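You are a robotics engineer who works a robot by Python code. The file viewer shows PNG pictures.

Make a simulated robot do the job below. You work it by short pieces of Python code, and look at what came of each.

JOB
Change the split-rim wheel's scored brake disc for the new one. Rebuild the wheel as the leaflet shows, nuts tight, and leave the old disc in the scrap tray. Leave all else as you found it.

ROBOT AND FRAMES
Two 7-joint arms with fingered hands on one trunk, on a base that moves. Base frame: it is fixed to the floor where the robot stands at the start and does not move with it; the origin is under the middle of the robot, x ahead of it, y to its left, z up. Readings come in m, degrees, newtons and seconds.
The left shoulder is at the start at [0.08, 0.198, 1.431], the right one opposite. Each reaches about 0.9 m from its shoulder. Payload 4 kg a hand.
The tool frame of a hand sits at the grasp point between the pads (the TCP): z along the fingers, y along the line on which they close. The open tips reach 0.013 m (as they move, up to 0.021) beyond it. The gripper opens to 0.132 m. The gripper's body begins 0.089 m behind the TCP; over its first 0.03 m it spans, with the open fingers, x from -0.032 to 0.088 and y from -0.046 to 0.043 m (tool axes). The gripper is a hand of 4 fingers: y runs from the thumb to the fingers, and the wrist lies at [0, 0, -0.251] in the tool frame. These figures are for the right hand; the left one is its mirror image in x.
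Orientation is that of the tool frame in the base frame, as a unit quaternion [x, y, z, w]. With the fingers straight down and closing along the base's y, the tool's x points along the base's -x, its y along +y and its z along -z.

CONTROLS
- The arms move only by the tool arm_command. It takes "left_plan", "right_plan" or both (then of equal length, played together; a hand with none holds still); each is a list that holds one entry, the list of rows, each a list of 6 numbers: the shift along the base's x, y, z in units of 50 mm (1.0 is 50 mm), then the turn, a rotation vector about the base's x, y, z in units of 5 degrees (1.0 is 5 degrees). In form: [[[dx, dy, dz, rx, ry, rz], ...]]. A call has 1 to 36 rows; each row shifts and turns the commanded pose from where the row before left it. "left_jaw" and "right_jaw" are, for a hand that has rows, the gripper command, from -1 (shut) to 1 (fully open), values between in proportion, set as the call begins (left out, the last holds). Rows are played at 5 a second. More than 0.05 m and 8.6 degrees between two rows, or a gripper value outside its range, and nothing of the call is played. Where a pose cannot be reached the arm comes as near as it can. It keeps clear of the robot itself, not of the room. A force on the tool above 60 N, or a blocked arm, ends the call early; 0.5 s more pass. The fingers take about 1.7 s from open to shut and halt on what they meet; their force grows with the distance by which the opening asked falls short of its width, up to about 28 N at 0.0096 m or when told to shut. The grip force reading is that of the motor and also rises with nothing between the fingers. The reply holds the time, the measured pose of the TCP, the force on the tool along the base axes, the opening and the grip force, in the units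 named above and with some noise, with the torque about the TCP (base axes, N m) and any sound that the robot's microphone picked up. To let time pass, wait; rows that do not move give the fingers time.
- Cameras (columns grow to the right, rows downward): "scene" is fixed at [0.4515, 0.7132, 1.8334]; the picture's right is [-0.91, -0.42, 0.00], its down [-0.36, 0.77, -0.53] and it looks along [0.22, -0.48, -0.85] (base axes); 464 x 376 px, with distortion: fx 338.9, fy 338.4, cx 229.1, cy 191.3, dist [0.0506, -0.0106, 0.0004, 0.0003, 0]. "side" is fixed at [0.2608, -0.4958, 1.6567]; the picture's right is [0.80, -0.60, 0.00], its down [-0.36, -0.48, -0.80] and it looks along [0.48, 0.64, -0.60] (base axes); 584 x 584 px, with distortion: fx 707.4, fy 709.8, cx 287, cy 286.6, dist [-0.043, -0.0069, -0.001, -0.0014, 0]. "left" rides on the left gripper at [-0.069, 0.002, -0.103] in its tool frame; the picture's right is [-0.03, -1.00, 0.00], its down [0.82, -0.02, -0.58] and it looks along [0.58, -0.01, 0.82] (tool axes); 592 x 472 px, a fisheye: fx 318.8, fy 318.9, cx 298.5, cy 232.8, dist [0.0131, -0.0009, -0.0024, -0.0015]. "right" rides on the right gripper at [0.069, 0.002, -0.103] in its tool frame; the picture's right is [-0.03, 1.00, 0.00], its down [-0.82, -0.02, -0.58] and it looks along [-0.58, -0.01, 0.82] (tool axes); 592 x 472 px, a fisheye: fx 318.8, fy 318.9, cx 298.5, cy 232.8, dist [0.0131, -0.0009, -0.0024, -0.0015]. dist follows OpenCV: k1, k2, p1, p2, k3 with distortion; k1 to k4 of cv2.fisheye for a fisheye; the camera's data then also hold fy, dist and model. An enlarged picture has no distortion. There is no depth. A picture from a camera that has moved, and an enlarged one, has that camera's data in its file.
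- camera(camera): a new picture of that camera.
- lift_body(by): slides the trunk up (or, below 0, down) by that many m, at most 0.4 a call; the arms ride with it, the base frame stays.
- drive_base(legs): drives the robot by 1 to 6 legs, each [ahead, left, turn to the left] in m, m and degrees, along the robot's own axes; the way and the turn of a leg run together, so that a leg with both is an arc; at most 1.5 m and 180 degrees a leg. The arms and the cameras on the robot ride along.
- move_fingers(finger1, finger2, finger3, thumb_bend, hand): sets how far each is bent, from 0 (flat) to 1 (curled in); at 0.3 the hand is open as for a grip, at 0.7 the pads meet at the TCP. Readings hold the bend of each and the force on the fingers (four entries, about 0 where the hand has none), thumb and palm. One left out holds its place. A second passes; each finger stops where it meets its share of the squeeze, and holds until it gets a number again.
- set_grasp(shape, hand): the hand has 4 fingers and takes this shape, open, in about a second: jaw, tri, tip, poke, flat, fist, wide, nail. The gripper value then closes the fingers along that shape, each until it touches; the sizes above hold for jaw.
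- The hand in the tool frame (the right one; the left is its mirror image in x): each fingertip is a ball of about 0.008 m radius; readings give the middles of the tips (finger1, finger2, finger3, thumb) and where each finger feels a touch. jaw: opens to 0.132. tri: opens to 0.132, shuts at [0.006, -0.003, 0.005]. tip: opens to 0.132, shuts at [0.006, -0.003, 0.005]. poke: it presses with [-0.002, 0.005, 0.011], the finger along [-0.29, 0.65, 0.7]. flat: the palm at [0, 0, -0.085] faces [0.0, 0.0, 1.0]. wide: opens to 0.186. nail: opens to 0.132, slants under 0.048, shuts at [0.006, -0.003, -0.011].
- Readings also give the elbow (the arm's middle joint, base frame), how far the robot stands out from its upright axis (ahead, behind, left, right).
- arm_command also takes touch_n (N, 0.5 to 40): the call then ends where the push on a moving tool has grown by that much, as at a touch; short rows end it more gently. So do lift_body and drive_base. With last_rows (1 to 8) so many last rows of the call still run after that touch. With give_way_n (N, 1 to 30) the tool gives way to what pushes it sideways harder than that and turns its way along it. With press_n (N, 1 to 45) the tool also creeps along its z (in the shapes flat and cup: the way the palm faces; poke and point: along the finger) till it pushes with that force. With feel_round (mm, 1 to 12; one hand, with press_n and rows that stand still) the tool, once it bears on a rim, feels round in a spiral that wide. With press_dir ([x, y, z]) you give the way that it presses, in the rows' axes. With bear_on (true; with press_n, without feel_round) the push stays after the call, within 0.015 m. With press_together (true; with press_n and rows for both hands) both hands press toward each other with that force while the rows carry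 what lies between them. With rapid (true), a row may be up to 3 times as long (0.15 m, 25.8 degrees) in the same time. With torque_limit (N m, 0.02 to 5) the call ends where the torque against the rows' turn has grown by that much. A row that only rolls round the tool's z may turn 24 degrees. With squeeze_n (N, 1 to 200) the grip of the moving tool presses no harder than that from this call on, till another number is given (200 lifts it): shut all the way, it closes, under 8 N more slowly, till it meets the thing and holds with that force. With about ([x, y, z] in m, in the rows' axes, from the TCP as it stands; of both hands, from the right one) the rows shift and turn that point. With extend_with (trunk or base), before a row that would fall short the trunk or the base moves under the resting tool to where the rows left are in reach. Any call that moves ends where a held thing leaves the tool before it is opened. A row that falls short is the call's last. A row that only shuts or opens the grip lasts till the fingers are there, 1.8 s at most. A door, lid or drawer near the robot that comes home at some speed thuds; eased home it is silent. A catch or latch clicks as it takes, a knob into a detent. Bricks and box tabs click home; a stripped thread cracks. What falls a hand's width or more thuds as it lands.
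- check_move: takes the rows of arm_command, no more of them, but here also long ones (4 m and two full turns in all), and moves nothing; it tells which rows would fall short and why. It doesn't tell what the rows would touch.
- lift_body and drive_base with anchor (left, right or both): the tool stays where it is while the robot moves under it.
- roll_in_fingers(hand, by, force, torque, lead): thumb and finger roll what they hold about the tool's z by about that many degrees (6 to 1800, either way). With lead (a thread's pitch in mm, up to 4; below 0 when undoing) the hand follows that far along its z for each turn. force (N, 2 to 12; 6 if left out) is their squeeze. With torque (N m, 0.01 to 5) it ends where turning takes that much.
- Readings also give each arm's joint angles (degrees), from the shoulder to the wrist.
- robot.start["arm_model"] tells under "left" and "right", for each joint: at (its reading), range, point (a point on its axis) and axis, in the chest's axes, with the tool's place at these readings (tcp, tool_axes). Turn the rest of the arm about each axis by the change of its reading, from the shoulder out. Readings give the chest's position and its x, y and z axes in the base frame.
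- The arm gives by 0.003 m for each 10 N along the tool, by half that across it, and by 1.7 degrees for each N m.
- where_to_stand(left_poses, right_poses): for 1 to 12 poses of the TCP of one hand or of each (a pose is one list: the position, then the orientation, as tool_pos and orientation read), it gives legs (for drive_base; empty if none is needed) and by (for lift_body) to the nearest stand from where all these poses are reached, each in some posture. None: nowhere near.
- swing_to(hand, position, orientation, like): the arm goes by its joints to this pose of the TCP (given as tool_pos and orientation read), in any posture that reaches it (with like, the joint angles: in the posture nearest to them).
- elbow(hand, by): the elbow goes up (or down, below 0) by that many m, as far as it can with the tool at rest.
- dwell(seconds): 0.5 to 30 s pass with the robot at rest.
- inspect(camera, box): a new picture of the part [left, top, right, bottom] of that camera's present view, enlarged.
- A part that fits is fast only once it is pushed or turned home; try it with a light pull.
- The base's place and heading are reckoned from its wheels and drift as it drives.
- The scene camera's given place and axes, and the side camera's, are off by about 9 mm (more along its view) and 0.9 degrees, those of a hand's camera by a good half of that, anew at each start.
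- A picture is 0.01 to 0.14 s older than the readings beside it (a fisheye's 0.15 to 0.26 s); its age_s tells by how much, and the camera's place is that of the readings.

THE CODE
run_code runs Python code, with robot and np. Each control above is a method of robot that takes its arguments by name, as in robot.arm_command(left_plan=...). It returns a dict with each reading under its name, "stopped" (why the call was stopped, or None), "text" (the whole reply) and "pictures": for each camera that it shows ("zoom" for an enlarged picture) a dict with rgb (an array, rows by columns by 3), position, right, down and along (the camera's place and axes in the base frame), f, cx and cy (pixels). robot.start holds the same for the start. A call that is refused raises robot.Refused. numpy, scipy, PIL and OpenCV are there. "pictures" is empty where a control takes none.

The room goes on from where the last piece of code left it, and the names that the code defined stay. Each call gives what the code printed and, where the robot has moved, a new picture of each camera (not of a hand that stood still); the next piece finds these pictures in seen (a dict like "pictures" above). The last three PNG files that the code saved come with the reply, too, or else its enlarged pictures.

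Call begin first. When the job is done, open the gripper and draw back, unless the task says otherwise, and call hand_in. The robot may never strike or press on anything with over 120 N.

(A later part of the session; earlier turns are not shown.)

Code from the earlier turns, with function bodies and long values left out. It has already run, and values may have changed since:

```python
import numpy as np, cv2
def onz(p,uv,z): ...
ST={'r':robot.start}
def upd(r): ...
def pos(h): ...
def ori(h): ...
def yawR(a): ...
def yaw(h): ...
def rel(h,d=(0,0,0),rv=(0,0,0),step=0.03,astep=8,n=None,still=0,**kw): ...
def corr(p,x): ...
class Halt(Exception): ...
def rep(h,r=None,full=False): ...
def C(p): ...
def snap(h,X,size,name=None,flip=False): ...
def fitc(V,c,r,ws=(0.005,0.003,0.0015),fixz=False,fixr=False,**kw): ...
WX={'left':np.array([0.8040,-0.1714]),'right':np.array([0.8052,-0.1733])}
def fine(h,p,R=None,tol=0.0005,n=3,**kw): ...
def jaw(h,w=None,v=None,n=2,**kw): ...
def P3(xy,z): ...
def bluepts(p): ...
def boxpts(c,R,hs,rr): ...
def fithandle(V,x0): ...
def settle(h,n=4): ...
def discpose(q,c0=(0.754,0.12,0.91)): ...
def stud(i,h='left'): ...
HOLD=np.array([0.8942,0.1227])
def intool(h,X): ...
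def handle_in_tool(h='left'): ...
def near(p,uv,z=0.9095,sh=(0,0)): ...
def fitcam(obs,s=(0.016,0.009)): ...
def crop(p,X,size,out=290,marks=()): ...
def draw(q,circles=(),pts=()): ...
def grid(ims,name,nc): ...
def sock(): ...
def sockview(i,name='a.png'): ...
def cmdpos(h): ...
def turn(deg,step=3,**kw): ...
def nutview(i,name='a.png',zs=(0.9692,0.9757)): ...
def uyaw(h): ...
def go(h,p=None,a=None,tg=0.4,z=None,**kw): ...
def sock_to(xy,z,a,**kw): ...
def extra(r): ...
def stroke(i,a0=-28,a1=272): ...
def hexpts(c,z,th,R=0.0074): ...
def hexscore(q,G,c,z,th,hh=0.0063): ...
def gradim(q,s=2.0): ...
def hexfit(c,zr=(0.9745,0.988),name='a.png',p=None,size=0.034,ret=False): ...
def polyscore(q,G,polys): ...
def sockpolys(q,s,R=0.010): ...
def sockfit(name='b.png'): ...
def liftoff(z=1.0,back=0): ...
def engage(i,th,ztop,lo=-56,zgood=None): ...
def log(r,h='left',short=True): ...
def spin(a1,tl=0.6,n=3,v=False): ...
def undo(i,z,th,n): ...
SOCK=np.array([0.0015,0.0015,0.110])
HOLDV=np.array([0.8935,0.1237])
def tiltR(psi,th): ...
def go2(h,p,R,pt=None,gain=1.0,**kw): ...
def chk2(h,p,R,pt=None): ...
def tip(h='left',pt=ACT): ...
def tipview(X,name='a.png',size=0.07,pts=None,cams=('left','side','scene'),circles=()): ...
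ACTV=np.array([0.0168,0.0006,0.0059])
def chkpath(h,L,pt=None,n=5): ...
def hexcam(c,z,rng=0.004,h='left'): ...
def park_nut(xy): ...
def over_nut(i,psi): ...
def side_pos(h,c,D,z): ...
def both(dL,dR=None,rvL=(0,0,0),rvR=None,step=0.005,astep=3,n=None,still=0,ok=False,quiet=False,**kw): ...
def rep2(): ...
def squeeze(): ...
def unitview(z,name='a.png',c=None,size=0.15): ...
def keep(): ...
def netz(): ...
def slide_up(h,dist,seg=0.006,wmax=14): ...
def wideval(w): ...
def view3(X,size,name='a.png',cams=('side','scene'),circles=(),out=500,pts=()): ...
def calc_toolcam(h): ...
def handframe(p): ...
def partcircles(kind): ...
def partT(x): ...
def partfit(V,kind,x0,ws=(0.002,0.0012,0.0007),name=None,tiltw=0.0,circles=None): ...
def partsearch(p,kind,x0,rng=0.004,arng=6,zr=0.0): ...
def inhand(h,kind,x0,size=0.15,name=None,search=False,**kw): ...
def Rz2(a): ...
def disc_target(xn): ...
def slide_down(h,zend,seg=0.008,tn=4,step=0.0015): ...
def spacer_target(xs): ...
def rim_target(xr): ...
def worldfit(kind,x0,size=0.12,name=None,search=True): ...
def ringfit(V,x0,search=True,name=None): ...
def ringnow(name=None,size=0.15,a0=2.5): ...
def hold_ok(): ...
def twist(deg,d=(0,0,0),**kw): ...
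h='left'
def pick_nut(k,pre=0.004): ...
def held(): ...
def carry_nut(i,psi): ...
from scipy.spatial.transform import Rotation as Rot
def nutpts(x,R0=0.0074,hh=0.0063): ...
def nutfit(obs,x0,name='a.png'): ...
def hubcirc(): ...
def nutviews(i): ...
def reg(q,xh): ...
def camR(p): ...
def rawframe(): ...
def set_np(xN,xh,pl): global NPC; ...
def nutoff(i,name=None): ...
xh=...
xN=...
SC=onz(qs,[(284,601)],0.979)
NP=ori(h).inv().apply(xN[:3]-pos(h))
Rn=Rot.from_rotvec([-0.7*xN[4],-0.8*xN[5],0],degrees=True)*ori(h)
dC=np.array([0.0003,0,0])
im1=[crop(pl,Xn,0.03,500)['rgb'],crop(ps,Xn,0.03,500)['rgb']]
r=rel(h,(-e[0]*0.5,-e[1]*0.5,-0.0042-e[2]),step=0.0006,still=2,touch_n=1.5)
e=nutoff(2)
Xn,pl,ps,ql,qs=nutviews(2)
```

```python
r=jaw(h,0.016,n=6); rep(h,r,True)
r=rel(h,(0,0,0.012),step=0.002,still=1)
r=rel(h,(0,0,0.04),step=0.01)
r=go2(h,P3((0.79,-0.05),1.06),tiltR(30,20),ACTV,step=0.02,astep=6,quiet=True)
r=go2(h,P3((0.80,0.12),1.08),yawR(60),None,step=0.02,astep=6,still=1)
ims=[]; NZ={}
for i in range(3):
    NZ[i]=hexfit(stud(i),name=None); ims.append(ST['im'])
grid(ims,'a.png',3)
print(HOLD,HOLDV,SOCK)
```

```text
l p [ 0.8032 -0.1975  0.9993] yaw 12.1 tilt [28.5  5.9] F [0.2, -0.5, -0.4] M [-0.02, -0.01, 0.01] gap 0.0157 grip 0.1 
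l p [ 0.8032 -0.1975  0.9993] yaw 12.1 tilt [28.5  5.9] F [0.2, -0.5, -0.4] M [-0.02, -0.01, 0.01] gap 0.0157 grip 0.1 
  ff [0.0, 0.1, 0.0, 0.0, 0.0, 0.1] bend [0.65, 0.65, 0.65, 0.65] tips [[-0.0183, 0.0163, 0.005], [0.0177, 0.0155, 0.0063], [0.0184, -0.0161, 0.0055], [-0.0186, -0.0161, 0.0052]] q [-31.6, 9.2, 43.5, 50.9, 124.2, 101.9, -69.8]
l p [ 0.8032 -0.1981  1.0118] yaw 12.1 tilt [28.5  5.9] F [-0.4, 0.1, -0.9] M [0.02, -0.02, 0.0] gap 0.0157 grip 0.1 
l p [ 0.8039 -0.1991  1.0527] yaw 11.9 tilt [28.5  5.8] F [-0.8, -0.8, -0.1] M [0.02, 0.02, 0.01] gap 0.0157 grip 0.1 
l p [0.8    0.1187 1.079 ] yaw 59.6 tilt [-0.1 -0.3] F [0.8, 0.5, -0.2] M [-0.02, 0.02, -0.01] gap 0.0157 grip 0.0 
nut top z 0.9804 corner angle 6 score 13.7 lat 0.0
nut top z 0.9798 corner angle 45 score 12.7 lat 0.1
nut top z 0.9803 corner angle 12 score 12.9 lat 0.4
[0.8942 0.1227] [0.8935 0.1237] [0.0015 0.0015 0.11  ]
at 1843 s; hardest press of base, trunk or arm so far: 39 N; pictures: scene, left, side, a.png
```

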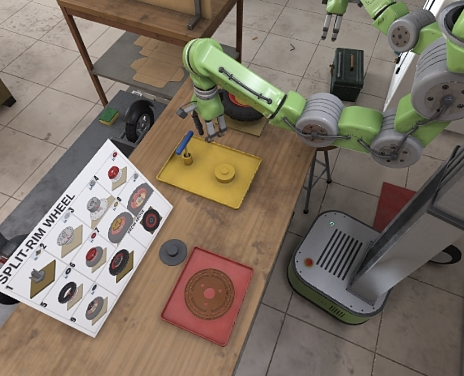

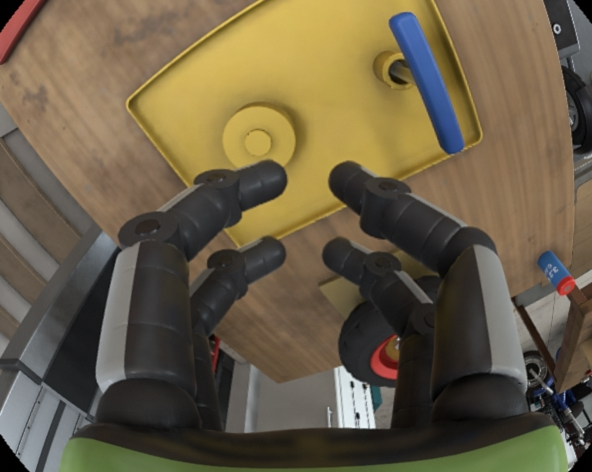

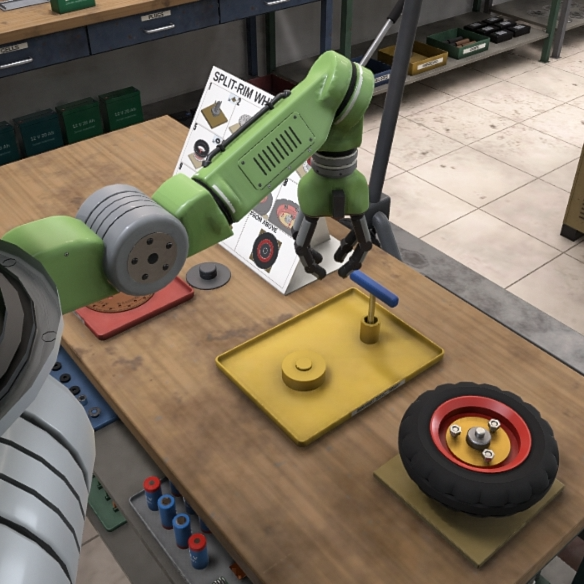

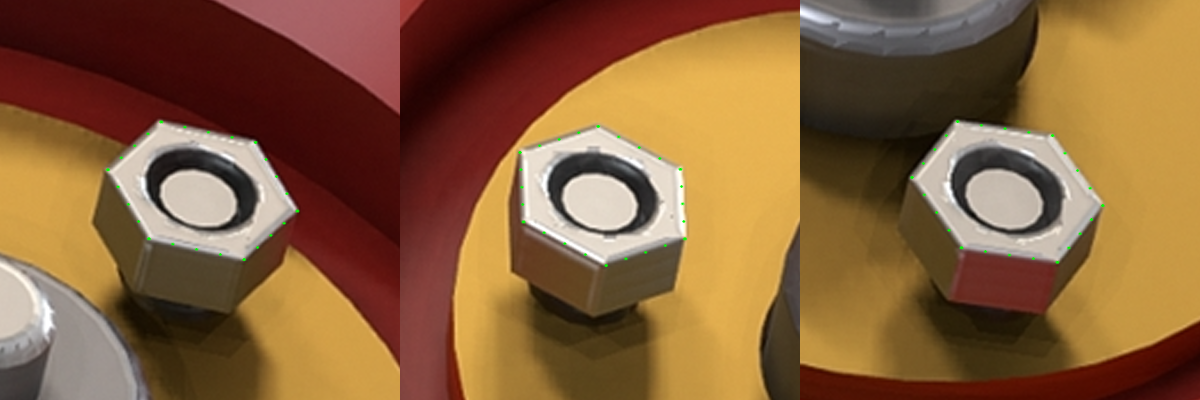

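```python
r=jaw(h,0.045,n=2,squeeze_n=200)
r=go(h,P3(HOLD,1.06),90.8,step=0.02)
r=go(h,P3(HOLD,1.025),90.8,step=0.01,still=3)
X=P3(HOLD,0.998)
ims=[]
for c,sz in (('left',0.2),('side',0.2),('scene',0.25)):
    q=crop(snap(c,X,sz),X,0.15,480); ims.append(draw(q,[],[P3(HOLD,0.998),P3(HOLD+[0,0.045],0.998),P3(HOLD-[0,0.045],0.998),P3(HOLDV,0.92)]))
grid(ims,'a.png',3)
```

```text
l p [0.8001 0.1187 1.0791] yaw 59.6 tilt [-0.1 -0.3] F [-0.4, 0.1, 0.6] M [-0.02, 0.01, 0.01] gap 0.0443 grip 0.1 
l p [0.8944 0.1217 1.0594] yaw 90.8 tilt [-0.3  0.2] F [0.3, -0.9, 0.0] M [0.0, 0.03, 0.01] gap 0.0445 grip 0.0 
l p [0.8953 0.1214 1.0235] yaw 90.6 tilt [0.1 0.1] F [-0.1, 0.3, 0.0] M [0.02, -0.01, -0.02] gap 0.0445 grip 0.1
at 1848 s; hardest press of base, trunk or arm so far: 39 N; pictures: scene, left, side, a.png
```

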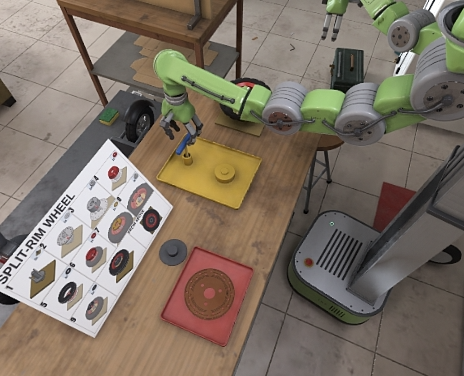

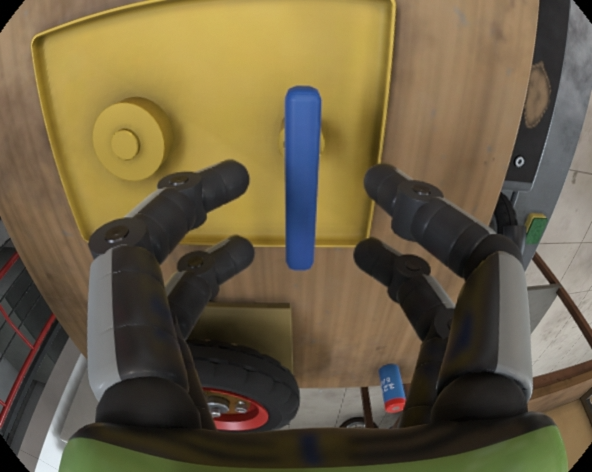

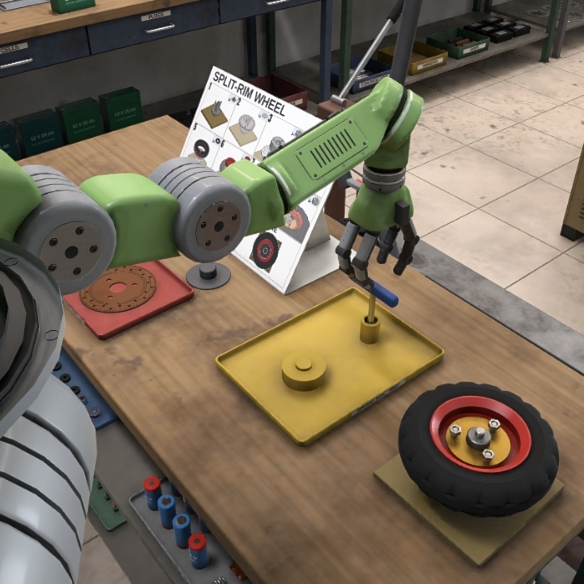

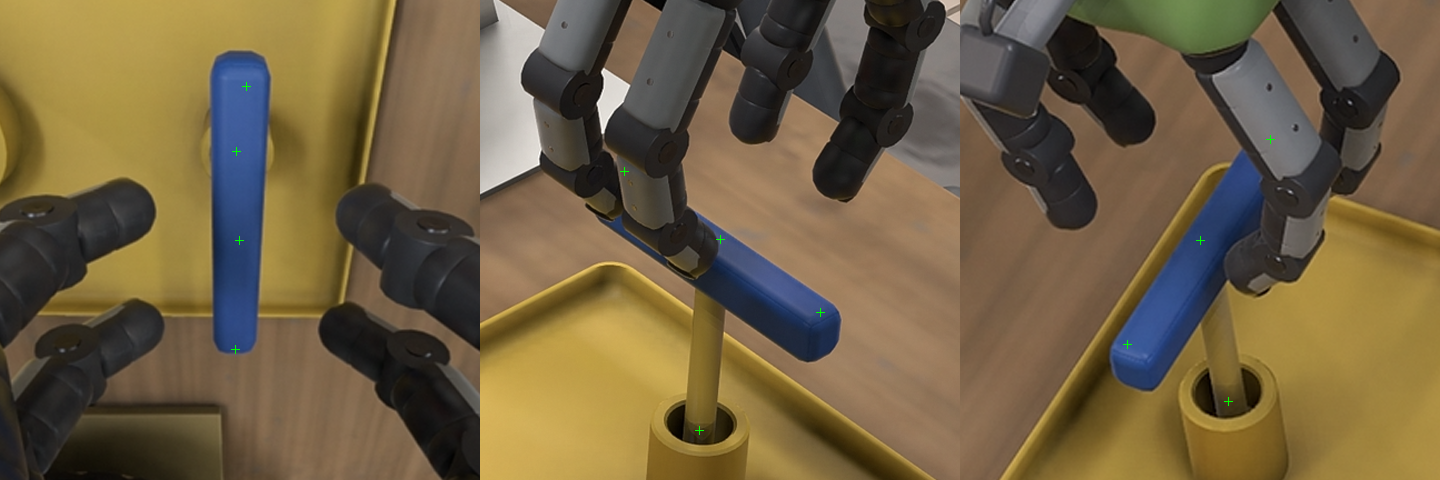

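```python
r=go(h,P3(HOLD+[-0.0005,0.001],0.9945),90.8,step=0.004,still=2,touch_n=3)
r=jaw(h,v=-1,n=6,squeeze_n=200); rep(h,r,True)
WGRIP=(cmdpos(h).copy(),pos(h).copy(),yaw(h))
slide_up(h,0.012)
r=rel(h,(0,0,0.04),step=0.004,still=1)
r=go(h,z=1.115,step=0.01,still=2)
r=go(h,[0.85,0.0,1.125],90.8,step=0.015,still=2)
s=sockfit('a.png')
```

```text
l p [0.8942 0.1228 0.992 ] yaw 91.2 tilt [-0.2 -0. ] F [0.8, -0.4, -0.2] M [0.0, 0.01, 0.01] gap 0.0445 grip 0.1 
l p [0.8939 0.1232 0.9924] yaw 91.2 tilt [-0.2 -0. ] F [-0.3, 0.4, -0.6] M [0.02, -0.01, -0.02] gap 0.0109 grip 28.3 
l p [0.8939 0.1232 0.9924] yaw 91.2 tilt [-0.2 -0. ] F [-0.3, 0.4, -0.6] M [0.02, -0.01, -0.02] gap 0.0109 grip 28.3 
  ff [26.2, 24.8, 23.8, 0.1, 27.1, 0.0] bend [0.66, 0.67, 0.69, 0.67] tips [[-0.0178, 0.0139, 0.005], [0.0183, 0.0138, 0.005], [0.018, -0.0111, 0.0044], [-0.0185, -0.011, 0.0039]] q [12.1, 40.4, 19.4, 38.4, 138.1, 121.7, -42.9]
   z 1.0007 F [-1.4, -0.2, -1.5] M [0.02, 0.0, 0.04]
   z 1.0067 F [1.4, -0.7, -1.4] M [0.07, -0.04, 0.0]
l p [0.8924 0.1222 1.0467] yaw 91.2 tilt [-0.2 -0. ] F [-0.9, 0.2, 0.1] M [0.02, -0.01, 0.0] gap 0.0103 grip 27.9 
l p [0.8937 0.1229 1.1165] yaw 91.2 tilt [-0.2 -0. ] F [-0.4, 0.0, -1.6] M [-0.02, -0.01, 0.02] gap 0.0103 grip 27.9 
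l p [0.8499 0.0003 1.125 ] yaw 90.8 tilt [-0.1  0.2] F [0.2, 0.1, -1.1] M [0.0, -0.01, 0.0] gap 0.0104 grip 27.8 
socket seen [ 0.8487 -0.0018  1.019 ] minus reading mm [ 0.4 -1.   4. ] in tool [  2.5   1.1 106. ]
at 1863 s; hardest press of base, trunk or arm so far: 39 N; pictures: scene, left, side, a.png
```

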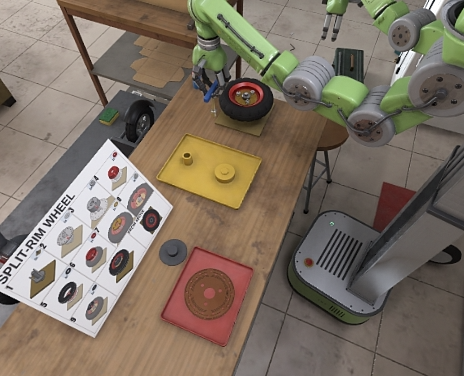

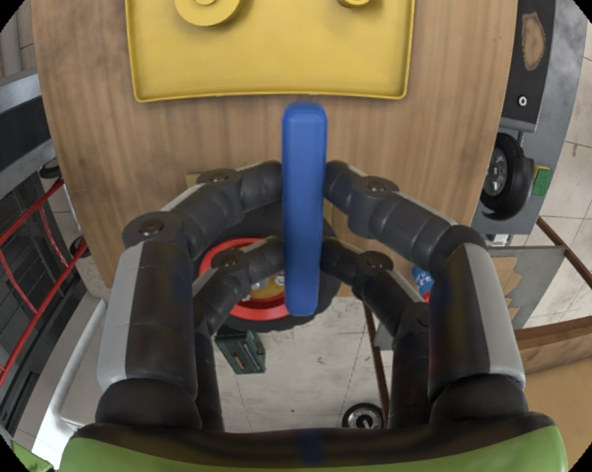

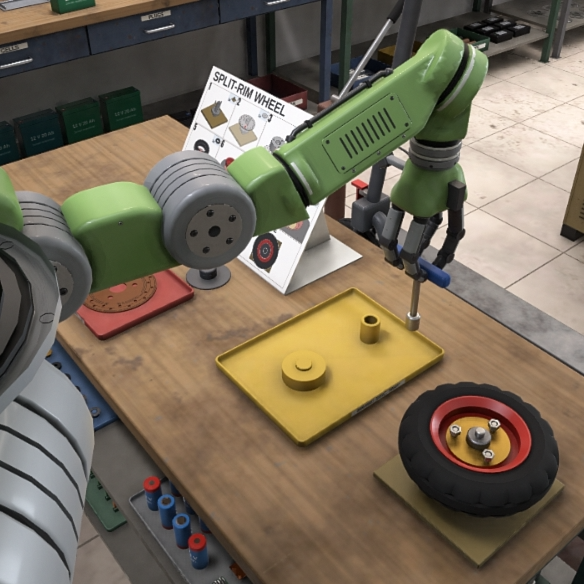

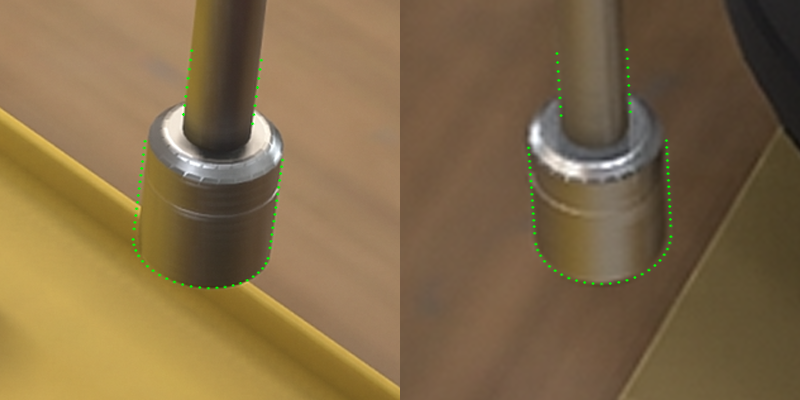

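```python
SOCK=np.array([0.0025,0.0011,0.1065])
M_=[]
for a in (90.8,180,270):
    sock_to(stud(0),1.005,a,step=0.015,astep=15 if False else 8.3,still=3,quiet=True)
    s=sockfit(None); M_.append((a,s.copy(),pos(h).copy(),ori(h)))
A=[];b=[]
for a,s,p,R in M_:
    A.append(np.c_[R.as_matrix()[:2,:2],np.eye(2)]); b.append((s-p-R.apply([0,0,0.1065]))[:2])
sol=np.linalg.lstsq(np.vstack(A),np.concatenate(b),rcond=None)[0]; print('tool xy, bias mm',sol*1000, 'z',[round(p[2]-s[2],4) for a,s,p,R in M_])
rep(h,None,True)
```

```text
socket seen [ 0.8357 -0.1696  1.0051] minus reading mm [1.3 3.  0.1] in tool [ -0.5  -0.2 106.4]
socket seen [ 0.8347 -0.1698  1.0054] minus reading mm [0.  2.  1.6] in tool [  2.5  -0.9 104.9]
socket seen [ 0.8352 -0.1707  1.0042] minus reading mm [ 0.6  0.7 -0.6] in tool [  3.2   1.7 107.1]
tool xy, bias mm [1.3988 0.7942 1.0066 1.7964] z [np.float64(0.1064), np.float64(0.1049), np.float64(0.1071)]
l p [ 0.8339 -0.1737  1.1113] yaw -90.2 tilt [-0.2 -0.1] F [-0.4, 0.2, -1.4] M [-0.02, -0.06, -0.02] gap 0.0107 grip 27.7 
  ff [26.1, 27.4, 26.2, 0.0, 27.2, 0.1] bend [0.67, 0.67, 0.68, 0.67] tips [[-0.0178, 0.0139, 0.005], [0.0182, 0.0132, 0.004], [0.0179, -0.0122, 0.0039], [-0.0185, -0.0106, 0.0049]] q [-17.7, 54.6, 1.1, 59.8, 114.0, 155.2, 141.2]
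at 1873 s; hardest press of base, trunk or arm so far: 39 N; pictures: scene, left, side, 3312_zoom.png, 3319_zoom.png, 3321_zoom.png
```

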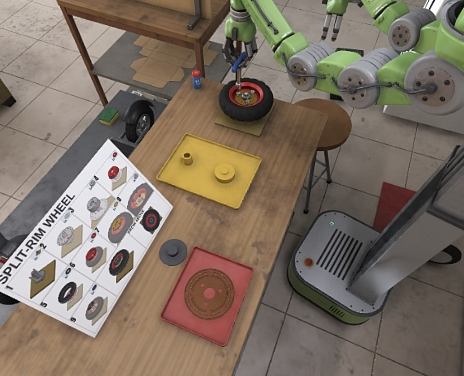

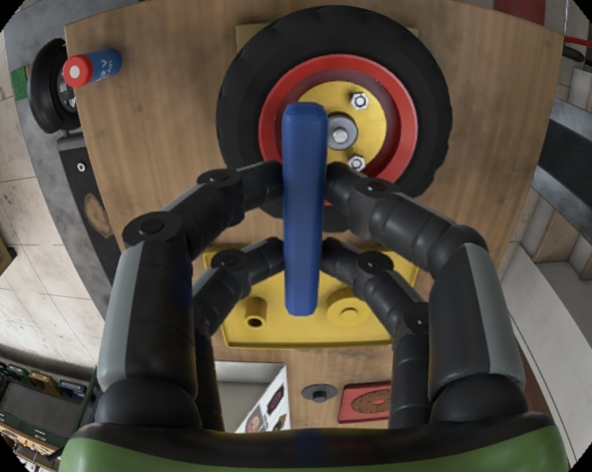

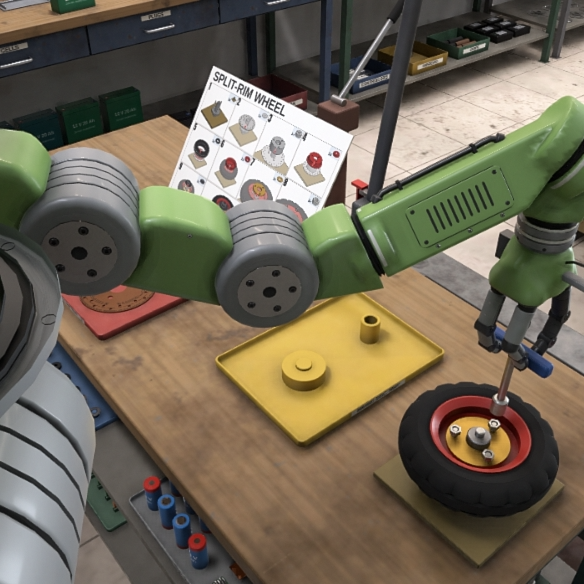

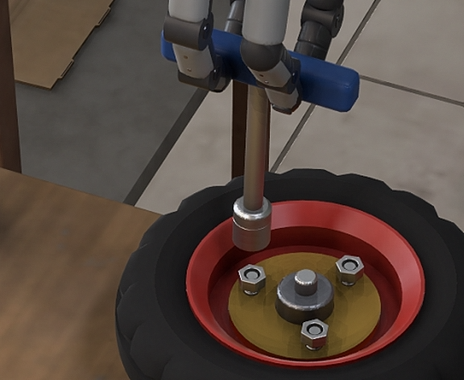

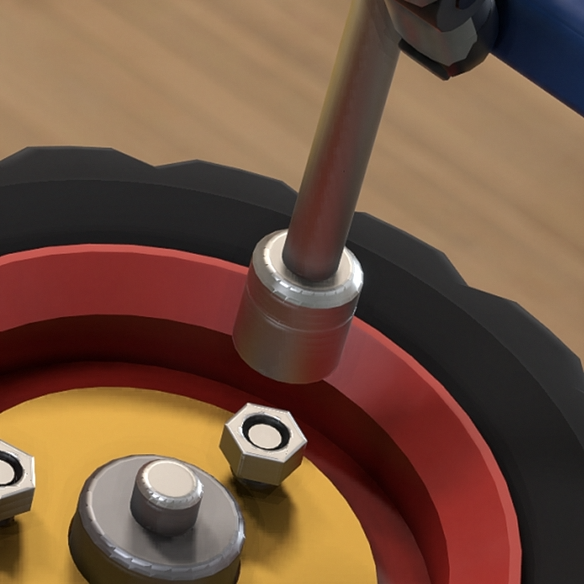

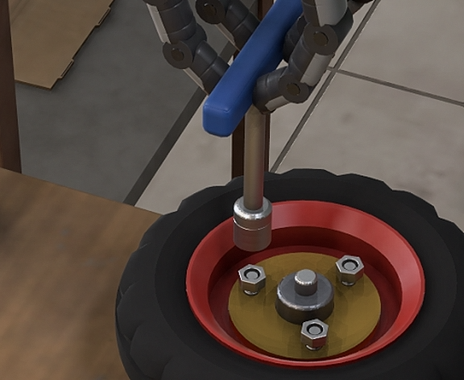

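```python
SOCK=np.array([0.0014,0.0008,0.1062])
z,th=NZ[0]
ok=engage(0,th,z,lo=223); rep(h); sockview(0,'b.png')
assert ok
try:
    spin(-56,tl=0.15,n=6,v=True)
except Halt as e: print('halt',e)
liftoff(1.003,back=3); NZ[0]=hexfit(stud(0),name='a.png')
```

```text
socket seen [ 0.836 -0.169  0.988] minus reading mm [ 0.7  2.7 -0.7] in tool [  4.    1.8 106.9]
socket seen [ 0.8348 -0.1702  0.9866] minus reading mm [1.7 2.  0.7] in tool [  3.2   2.7 105.5]
socket seen [ 0.8354 -0.1713  0.9846] minus reading mm [ 1.3  1.7 -0.7] in tool [  3.    2.3 106.9]
down to 0.9711 (nut top 0.9804) at yaw 276, err [-0.7  0.3]
l p [ 0.8338 -0.1749  1.0773] yaw -83.9 tilt [ 0.2 -0.2] F [-0.6, 0.2, 0.3] M [-0.01, 0.02, 0.02] gap 0.0108 grip 28.2 STOP
socket [ 0.8348 -0.1737  0.9711] err mm [ 0.0832 -2.7064]
   yaw 221 z 0.9698 F [-0.8, 1.2, 1.0] M [0.08, 0.02, 0.05] 
   yaw 165 z 0.9698 F [0.4, 0.8, -2.4] M [0.11, -0.01, -0.01] 
   yaw 110 z 0.9702 F [-0.1, 1.3, 0.4] M [0.09, -0.07, 0.03] 
   yaw 54 z 0.9699 F [2.8, 0.7, -0.4] M [0.09, -0.16, 0.03] 
   yaw -1 z 0.9699 F [1.6, -1.4, -0.6] M [-0.03, -0.2, 0.0] 
   yaw -56 z 0.9700 F [1.8, -0.4, 0.0] M [-0.07, -0.11, -0.01] 
nut top z 0.9792 corner angle 39 score 14.2 lat -0.1
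at 1895 s; hardest press of base, trunk or arm so far: 39 N; pictures: scene, left, side, b.png, a.png
```

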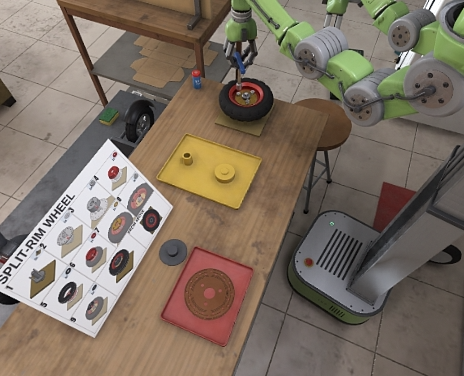

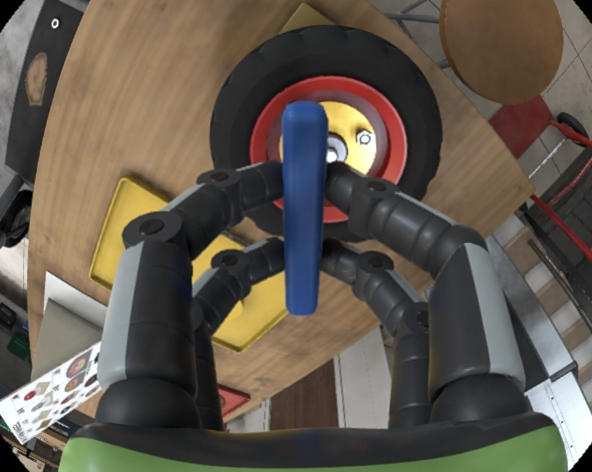

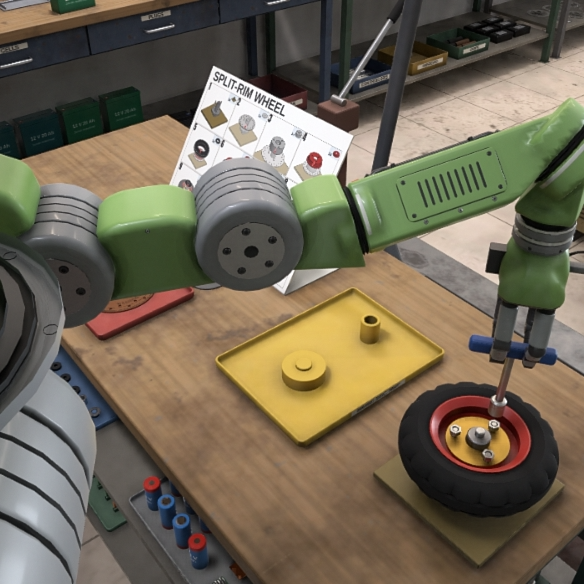

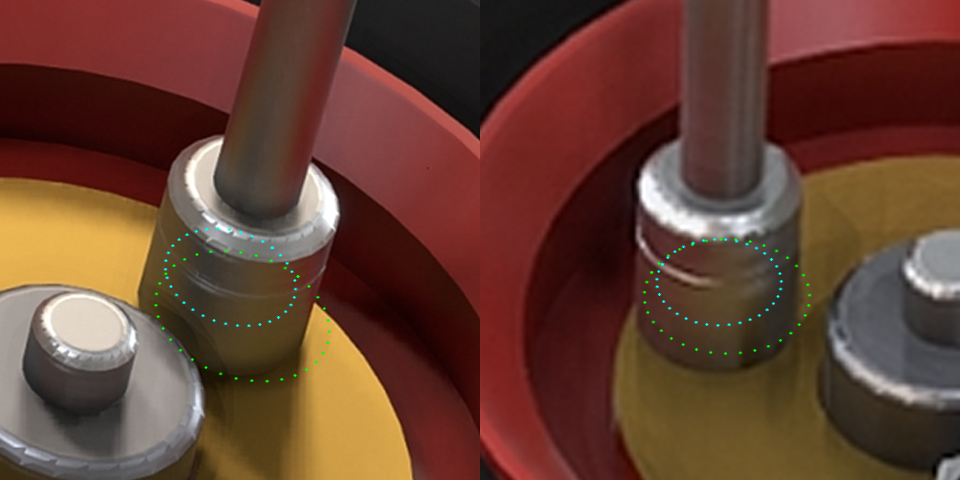

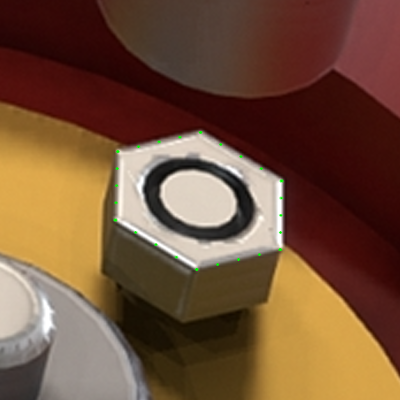

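```python
def stroke(i,tl=0.12,name='a.png',n=4,v=False):
    z,th=NZ[i]
    if abs(uyaw('left')-250)>40: rel('left',(0,0,0),(0,0,250-uyaw('left')),astep=22,quiet=True)
    sock_to(stud(i),1.003,uyaw('left'),step=0.01,quiet=True)
    if not engage(i,th,z,lo=223): raise Halt('no engage')
    rel('left',(0,0,0.0006),quiet=True)
    stopped=False
    try: spin(-56,tl=tl,n=n,v=v)
    except Halt as e:
        print('halt',e); log(ST['r']); stopped=True
        if 'torque' not in str(e): raise
    if stopped: return True
    liftoff(1.003,back=3); NZ[i]=hexfit(stud(i),zr=(0.9735,0.983),name=name); return False
print(stroke(1,name='a.png'))
print(stroke(2,name='b.png'))
```

```text
socket seen [ 0.7894 -0.1457  0.9874] minus reading mm [ 0.3  1.  -1.6] in tool [  2.4   0.8 107.8]
socket seen [ 0.7891 -0.1453  0.9862] minus reading mm [1.7 1.3 0.6] in tool [  3.1   2.1 105.6]
socket seen [ 0.7889 -0.1471  0.9848] minus reading mm [1.3 1.  0.3] in tool [  2.7   1.8 105.9]
down to 0.9713 (nut top 0.9798) at yaw 255, err [-0.1  0.4]
   yaw -56 z 0.9730 F [0.2, -0.2, -2.2] M [-0.01, -0.07, 0.04] 
nut top z 0.9787 corner angle 37 score 13.2 lat 0.1
False
socket seen [ 0.7916 -0.1977  0.9888] minus reading mm [ 1.7  2.4 -1.1] in tool [  3.4   3.  107.3]
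socket seen [ 0.7909 -0.1978  0.9866] minus reading mm [1.  1.3 0.7] in tool [  2.5   2.  105.5]
socket seen [ 0.7905 -0.199   0.9854] minus reading mm [1.3 2.3 0.4] in tool [  3.4   2.5 105.8]
down to 0.9701 (nut top 0.9803) at yaw 282, err [0.2 0.4]
   yaw -56 z 0.9705 F [0.9, -0.6, -1.8] M [0.02, -0.12, 0.01] 
nut top z 0.9791 corner angle 38 score 12.9 lat 0.4
False
at 1947 s; hardest press of base, trunk or arm so far: 39 N; pictures: scene, left, side, a.png, b.png
```

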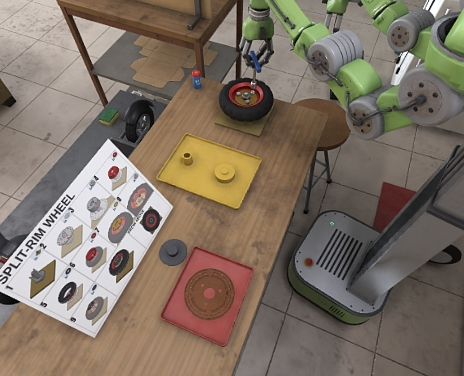

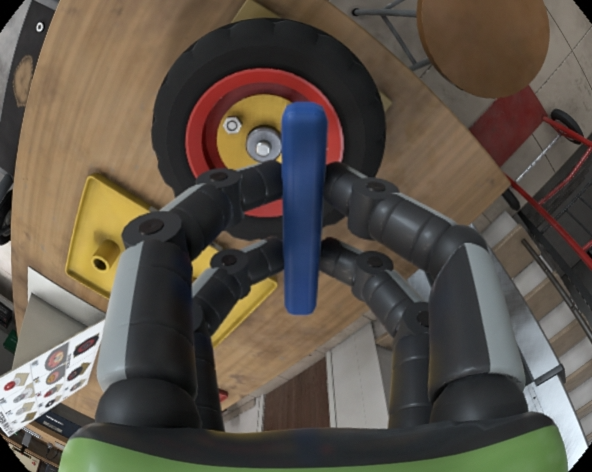

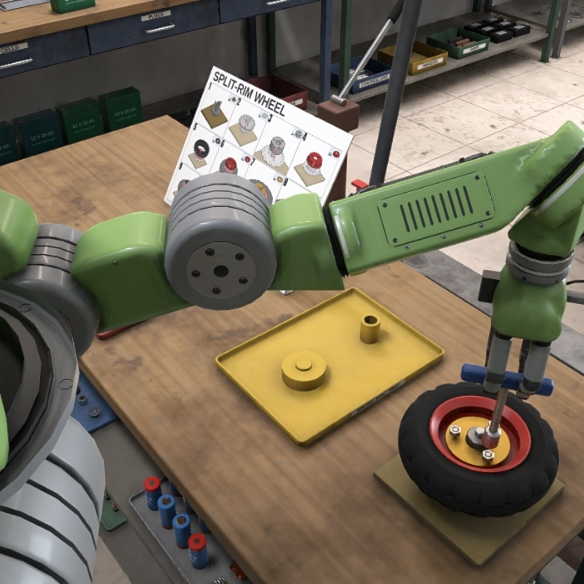

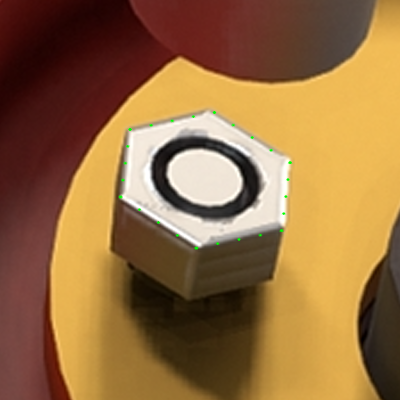

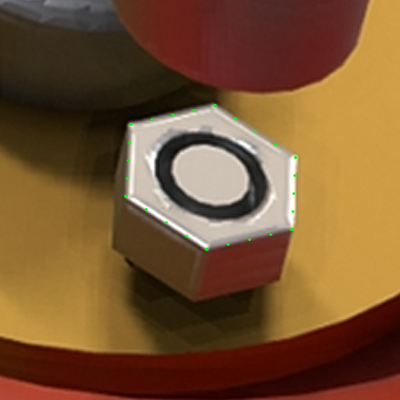

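```python
for i in (2,0,1):
    for k in range(2):
        z0=NZ[i][0]
        st=stroke(i,name='abc'[i]+'.png')
        if st: raise Halt('snug early')
        if not 0.0006<z0-NZ[i][0]<0.0016: raise Halt('odd advance')
print(NZ)
```

```text
socket seen [ 0.7915 -0.1987  0.9871] minus reading mm [1.  2.  1.7] in tool [  3.6   1.  104.5]
socket seen [ 0.7908 -0.198   0.9856] minus reading mm [ 1.7  1.  -0.3] in tool [  3.    2.  106.5]
down to 0.9700 (nut top 0.9791) at yaw 248, err [-0.1 -0.6]
   yaw -56 z 0.9712 F [0.6, -0.6, -1.5] M [-0.06, 0.06, 0.01] 
nut top z 0.9780 corner angle 38 score 12.7 lat 0.4
socket seen [ 0.7917 -0.1981  0.9866] minus reading mm [ 0.7  0.7 -0.4] in tool [  2.3   1.2 106.6]
socket seen [ 0.7906 -0.1988  0.9856] minus reading mm [0.7 1.4 0.3] in tool [  3.    0.9 105.9]
down to 0.9712 (nut top 0.9780) at yaw 248, err [0.  0.2]
   yaw -56 z 0.9707 F [-0.6, -0.8, -1.6] M [-0.08, -0.09, -0.03] 
nut top z 0.9769 corner angle 40 score 12.4 lat 0.4
socket seen [ 0.8355 -0.1707  0.9817] minus reading mm [ 1.3  0.3 -4.9] in tool [  2.1   1.9 111.1]
socket seen [ 0.8358 -0.1713  0.9818] minus reading mm [ 0.  -0.7 -4.9] in tool [  0.7   1.  111.1]
socket seen [ 0.8344 -0.1708  0.9782] minus reading mm [ 0.7 -0.6 -4.9] in tool [  1.1   1.7 111.1]
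down to 0.9769 (nut top 0.9792) at yaw 249, err [ 0.3 -0.2]
Traceback (most recent call last):
  File "code171", line 4, in <module>
    st=stroke(i,name='abc'[i]+'.png')
  File "code170", line 5, in stroke
    if not engage(i,th,z,lo=223): raise Halt('no engage')
                                  ^^^^^^^^^^^^^^^^^^^^^^^
Halt: no engage
at 2000 s; hardest press of base, trunk or arm so far: 39 N; pictures: scene, left, side, c.png
```

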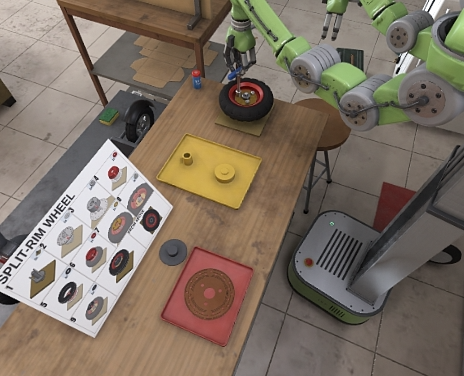

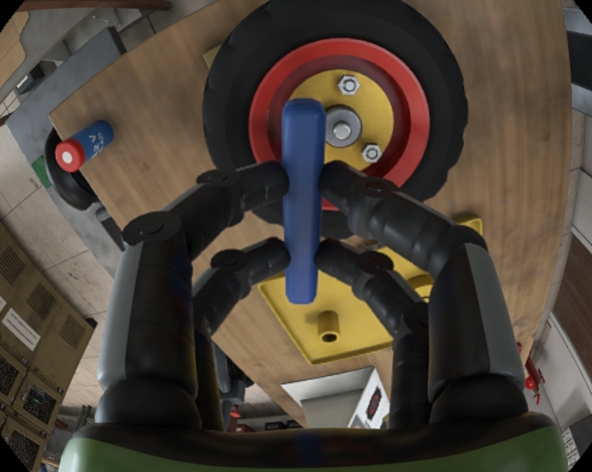

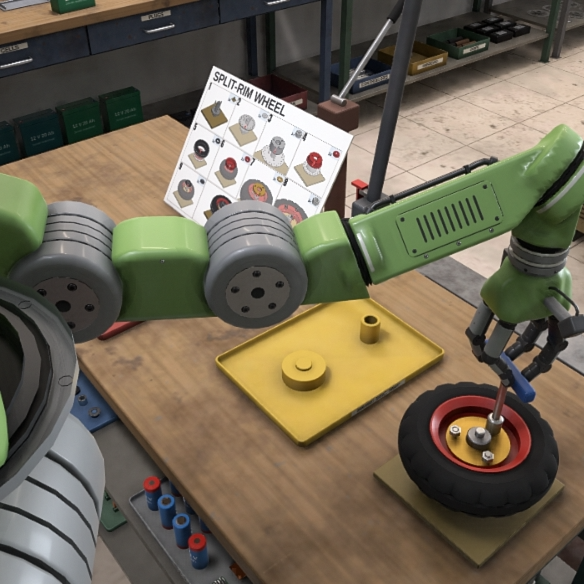

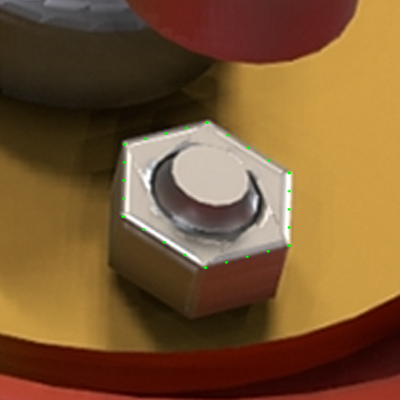

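```python
r=robot.dwell(seconds=0.5); upd(r); rep(h,r,True); print(r.get('left_touch'))
X=pos(h)-np.array([0,0,0.008]); ims=[]
for c,sz in (('left',0.16),('side',0.14),('scene',0.25)):
    ims.append(draw(crop(snap(c,X,sz),X,0.11,480),[],[pos(h)]))
grid(ims,'a.png',3)
sockview(0,'b.png')
```

```text
l p [ 0.8326 -0.1717  1.0831] yaw -110.9 tilt [0.1 0.2] F [0.0, 0.0, -0.1] M [0.0, -0.03, -0.04] gap 0.0107 grip 27.8 
  ff [27.2, 27.0, 27.5, 0.0, 26.6, 0.0] bend [0.67, 0.67, 0.68, 0.67] tips [[-0.0178, 0.0139, 0.005], [0.0175, 0.0132, 0.0039], [0.0177, -0.0112, 0.0041], [-0.0186, -0.011, 0.0059]] q [-17.9, 42.5, 31.7, 35.9, 124.4, 141.9, 131.4]
[[-0.0178, 0.0098, 0.0054], [0.0182, 0.0085, 0.0039], [0.0183, -0.0064, 0.0037], [-0.0189, -0.0055, 0.0055]]
socket [ 0.8341 -0.1703  0.9769] err mm [-0.6029  0.7381]
at 2000 s; hardest press of base, trunk or arm so far: 39 N; pictures: scene, side, a.png, b.png
```

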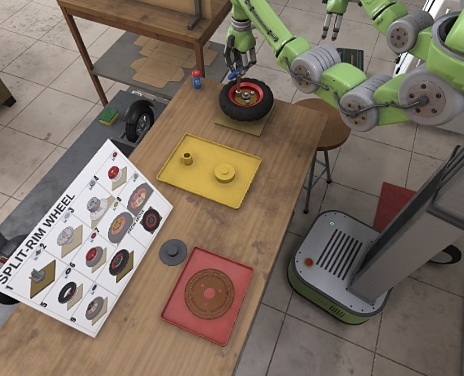

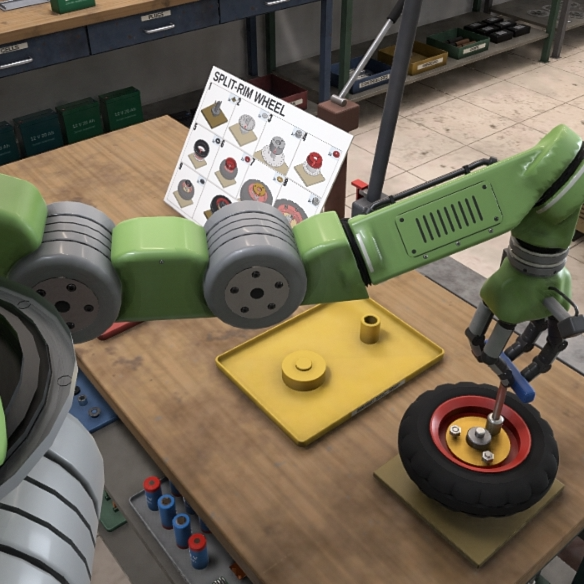

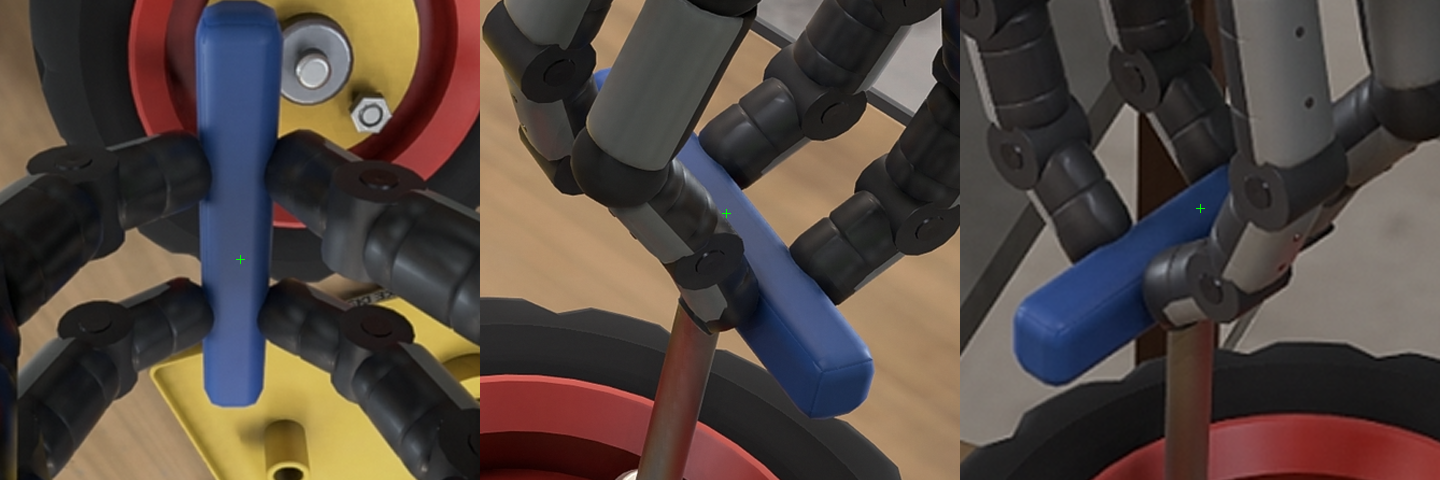

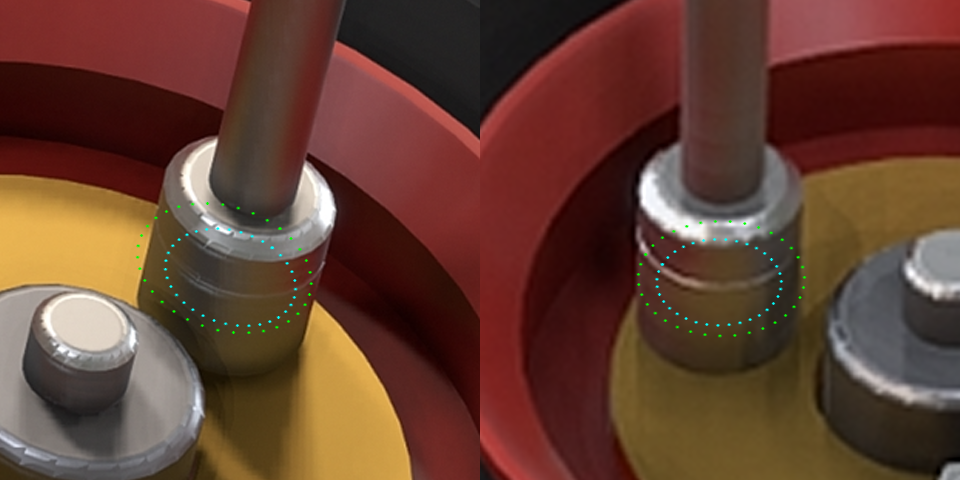

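```python
r=jaw(h,0.018,n=4); rep(h,r,True)
r=rel(h,(0,0,-0.007),step=0.0015,still=1)
r=jaw(h,v=-1,n=5,squeeze_n=200); rep(h,r,True)
s=sockfit('b.png')
X=pos(h)-np.array([0,0,0.008]); ims=[]
for c,sz in (('left',0.16),('side',0.14),('scene',0.25)):
    ims.append(draw(crop(snap(c,X,sz),X,0.11,480),[],[pos(h)]))
grid(ims,'a.png',3)
```

```text
l p [ 0.8324 -0.1718  1.083 ] yaw -110.8 tilt [0.1 0.1] F [0.7, 0.1, -0.2] M [0.0, 0.02, 0.01] gap 0.0175 grip 0.0 
l p [ 0.8324 -0.1718  1.083 ] yaw -110.8 tilt [0.1 0.1] F [0.7, 0.1, -0.2] M [0.0, 0.02, 0.01] gap 0.0175 grip 0.0 
  ff [0.1, 0.1, 0.2, 0.0, 0.1, 0.0] bend [0.65, 0.65, 0.66, 0.65] tips [[-0.0183, 0.0167, 0.0048], [0.0176, 0.0164, 0.0039], [0.0184, -0.015, 0.0046], [-0.0191, -0.0139, 0.0037]] q [-17.8, 42.5, 31.7, 35.9, 124.4, 141.9, 131.4]
l p [ 0.8315 -0.172   1.0762] yaw -110.9 tilt [0.1 0.1] F [-0.2, 0.0, 1.2] M [-0.01, 0.01, 0.0] gap 0.0175 grip 0.1 
l p [ 0.8312 -0.1719  1.0761] yaw -110.8 tilt [0.1 0.1] F [-0.8, -0.9, 0.0] M [0.01, 0.02, 0.0] gap 0.0134 grip 28.1 
l p [ 0.8312 -0.1719  1.0761] yaw -110.8 tilt [0.1 0.1] F [-0.8, -0.9, 0.0] M [0.01, 0.02, 0.0] gap 0.0134 grip 28.1 
  ff [24.4, 24.0, 23.7, 0.1, 24.6, 0.1] bend [0.67, 0.67, 0.69, 0.67] tips [[-0.018, 0.0153, 0.0037], [0.0187, 0.0144, 0.0043], [0.018, -0.0113, 0.0038], [-0.0195, -0.0106, 0.0042]] q [-17.8, 42.2, 30.6, 36.7, 125.3, 140.8, 132.3]
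socket seen [ 0.8346 -0.1708  0.9709] minus reading mm [2. 0. 1.] in tool [  2.1   2.7 105.2]
at 2004 s; hardest press of base, trunk or arm so far: 39 N; pictures: scene, left, side, b.png, a.png
```

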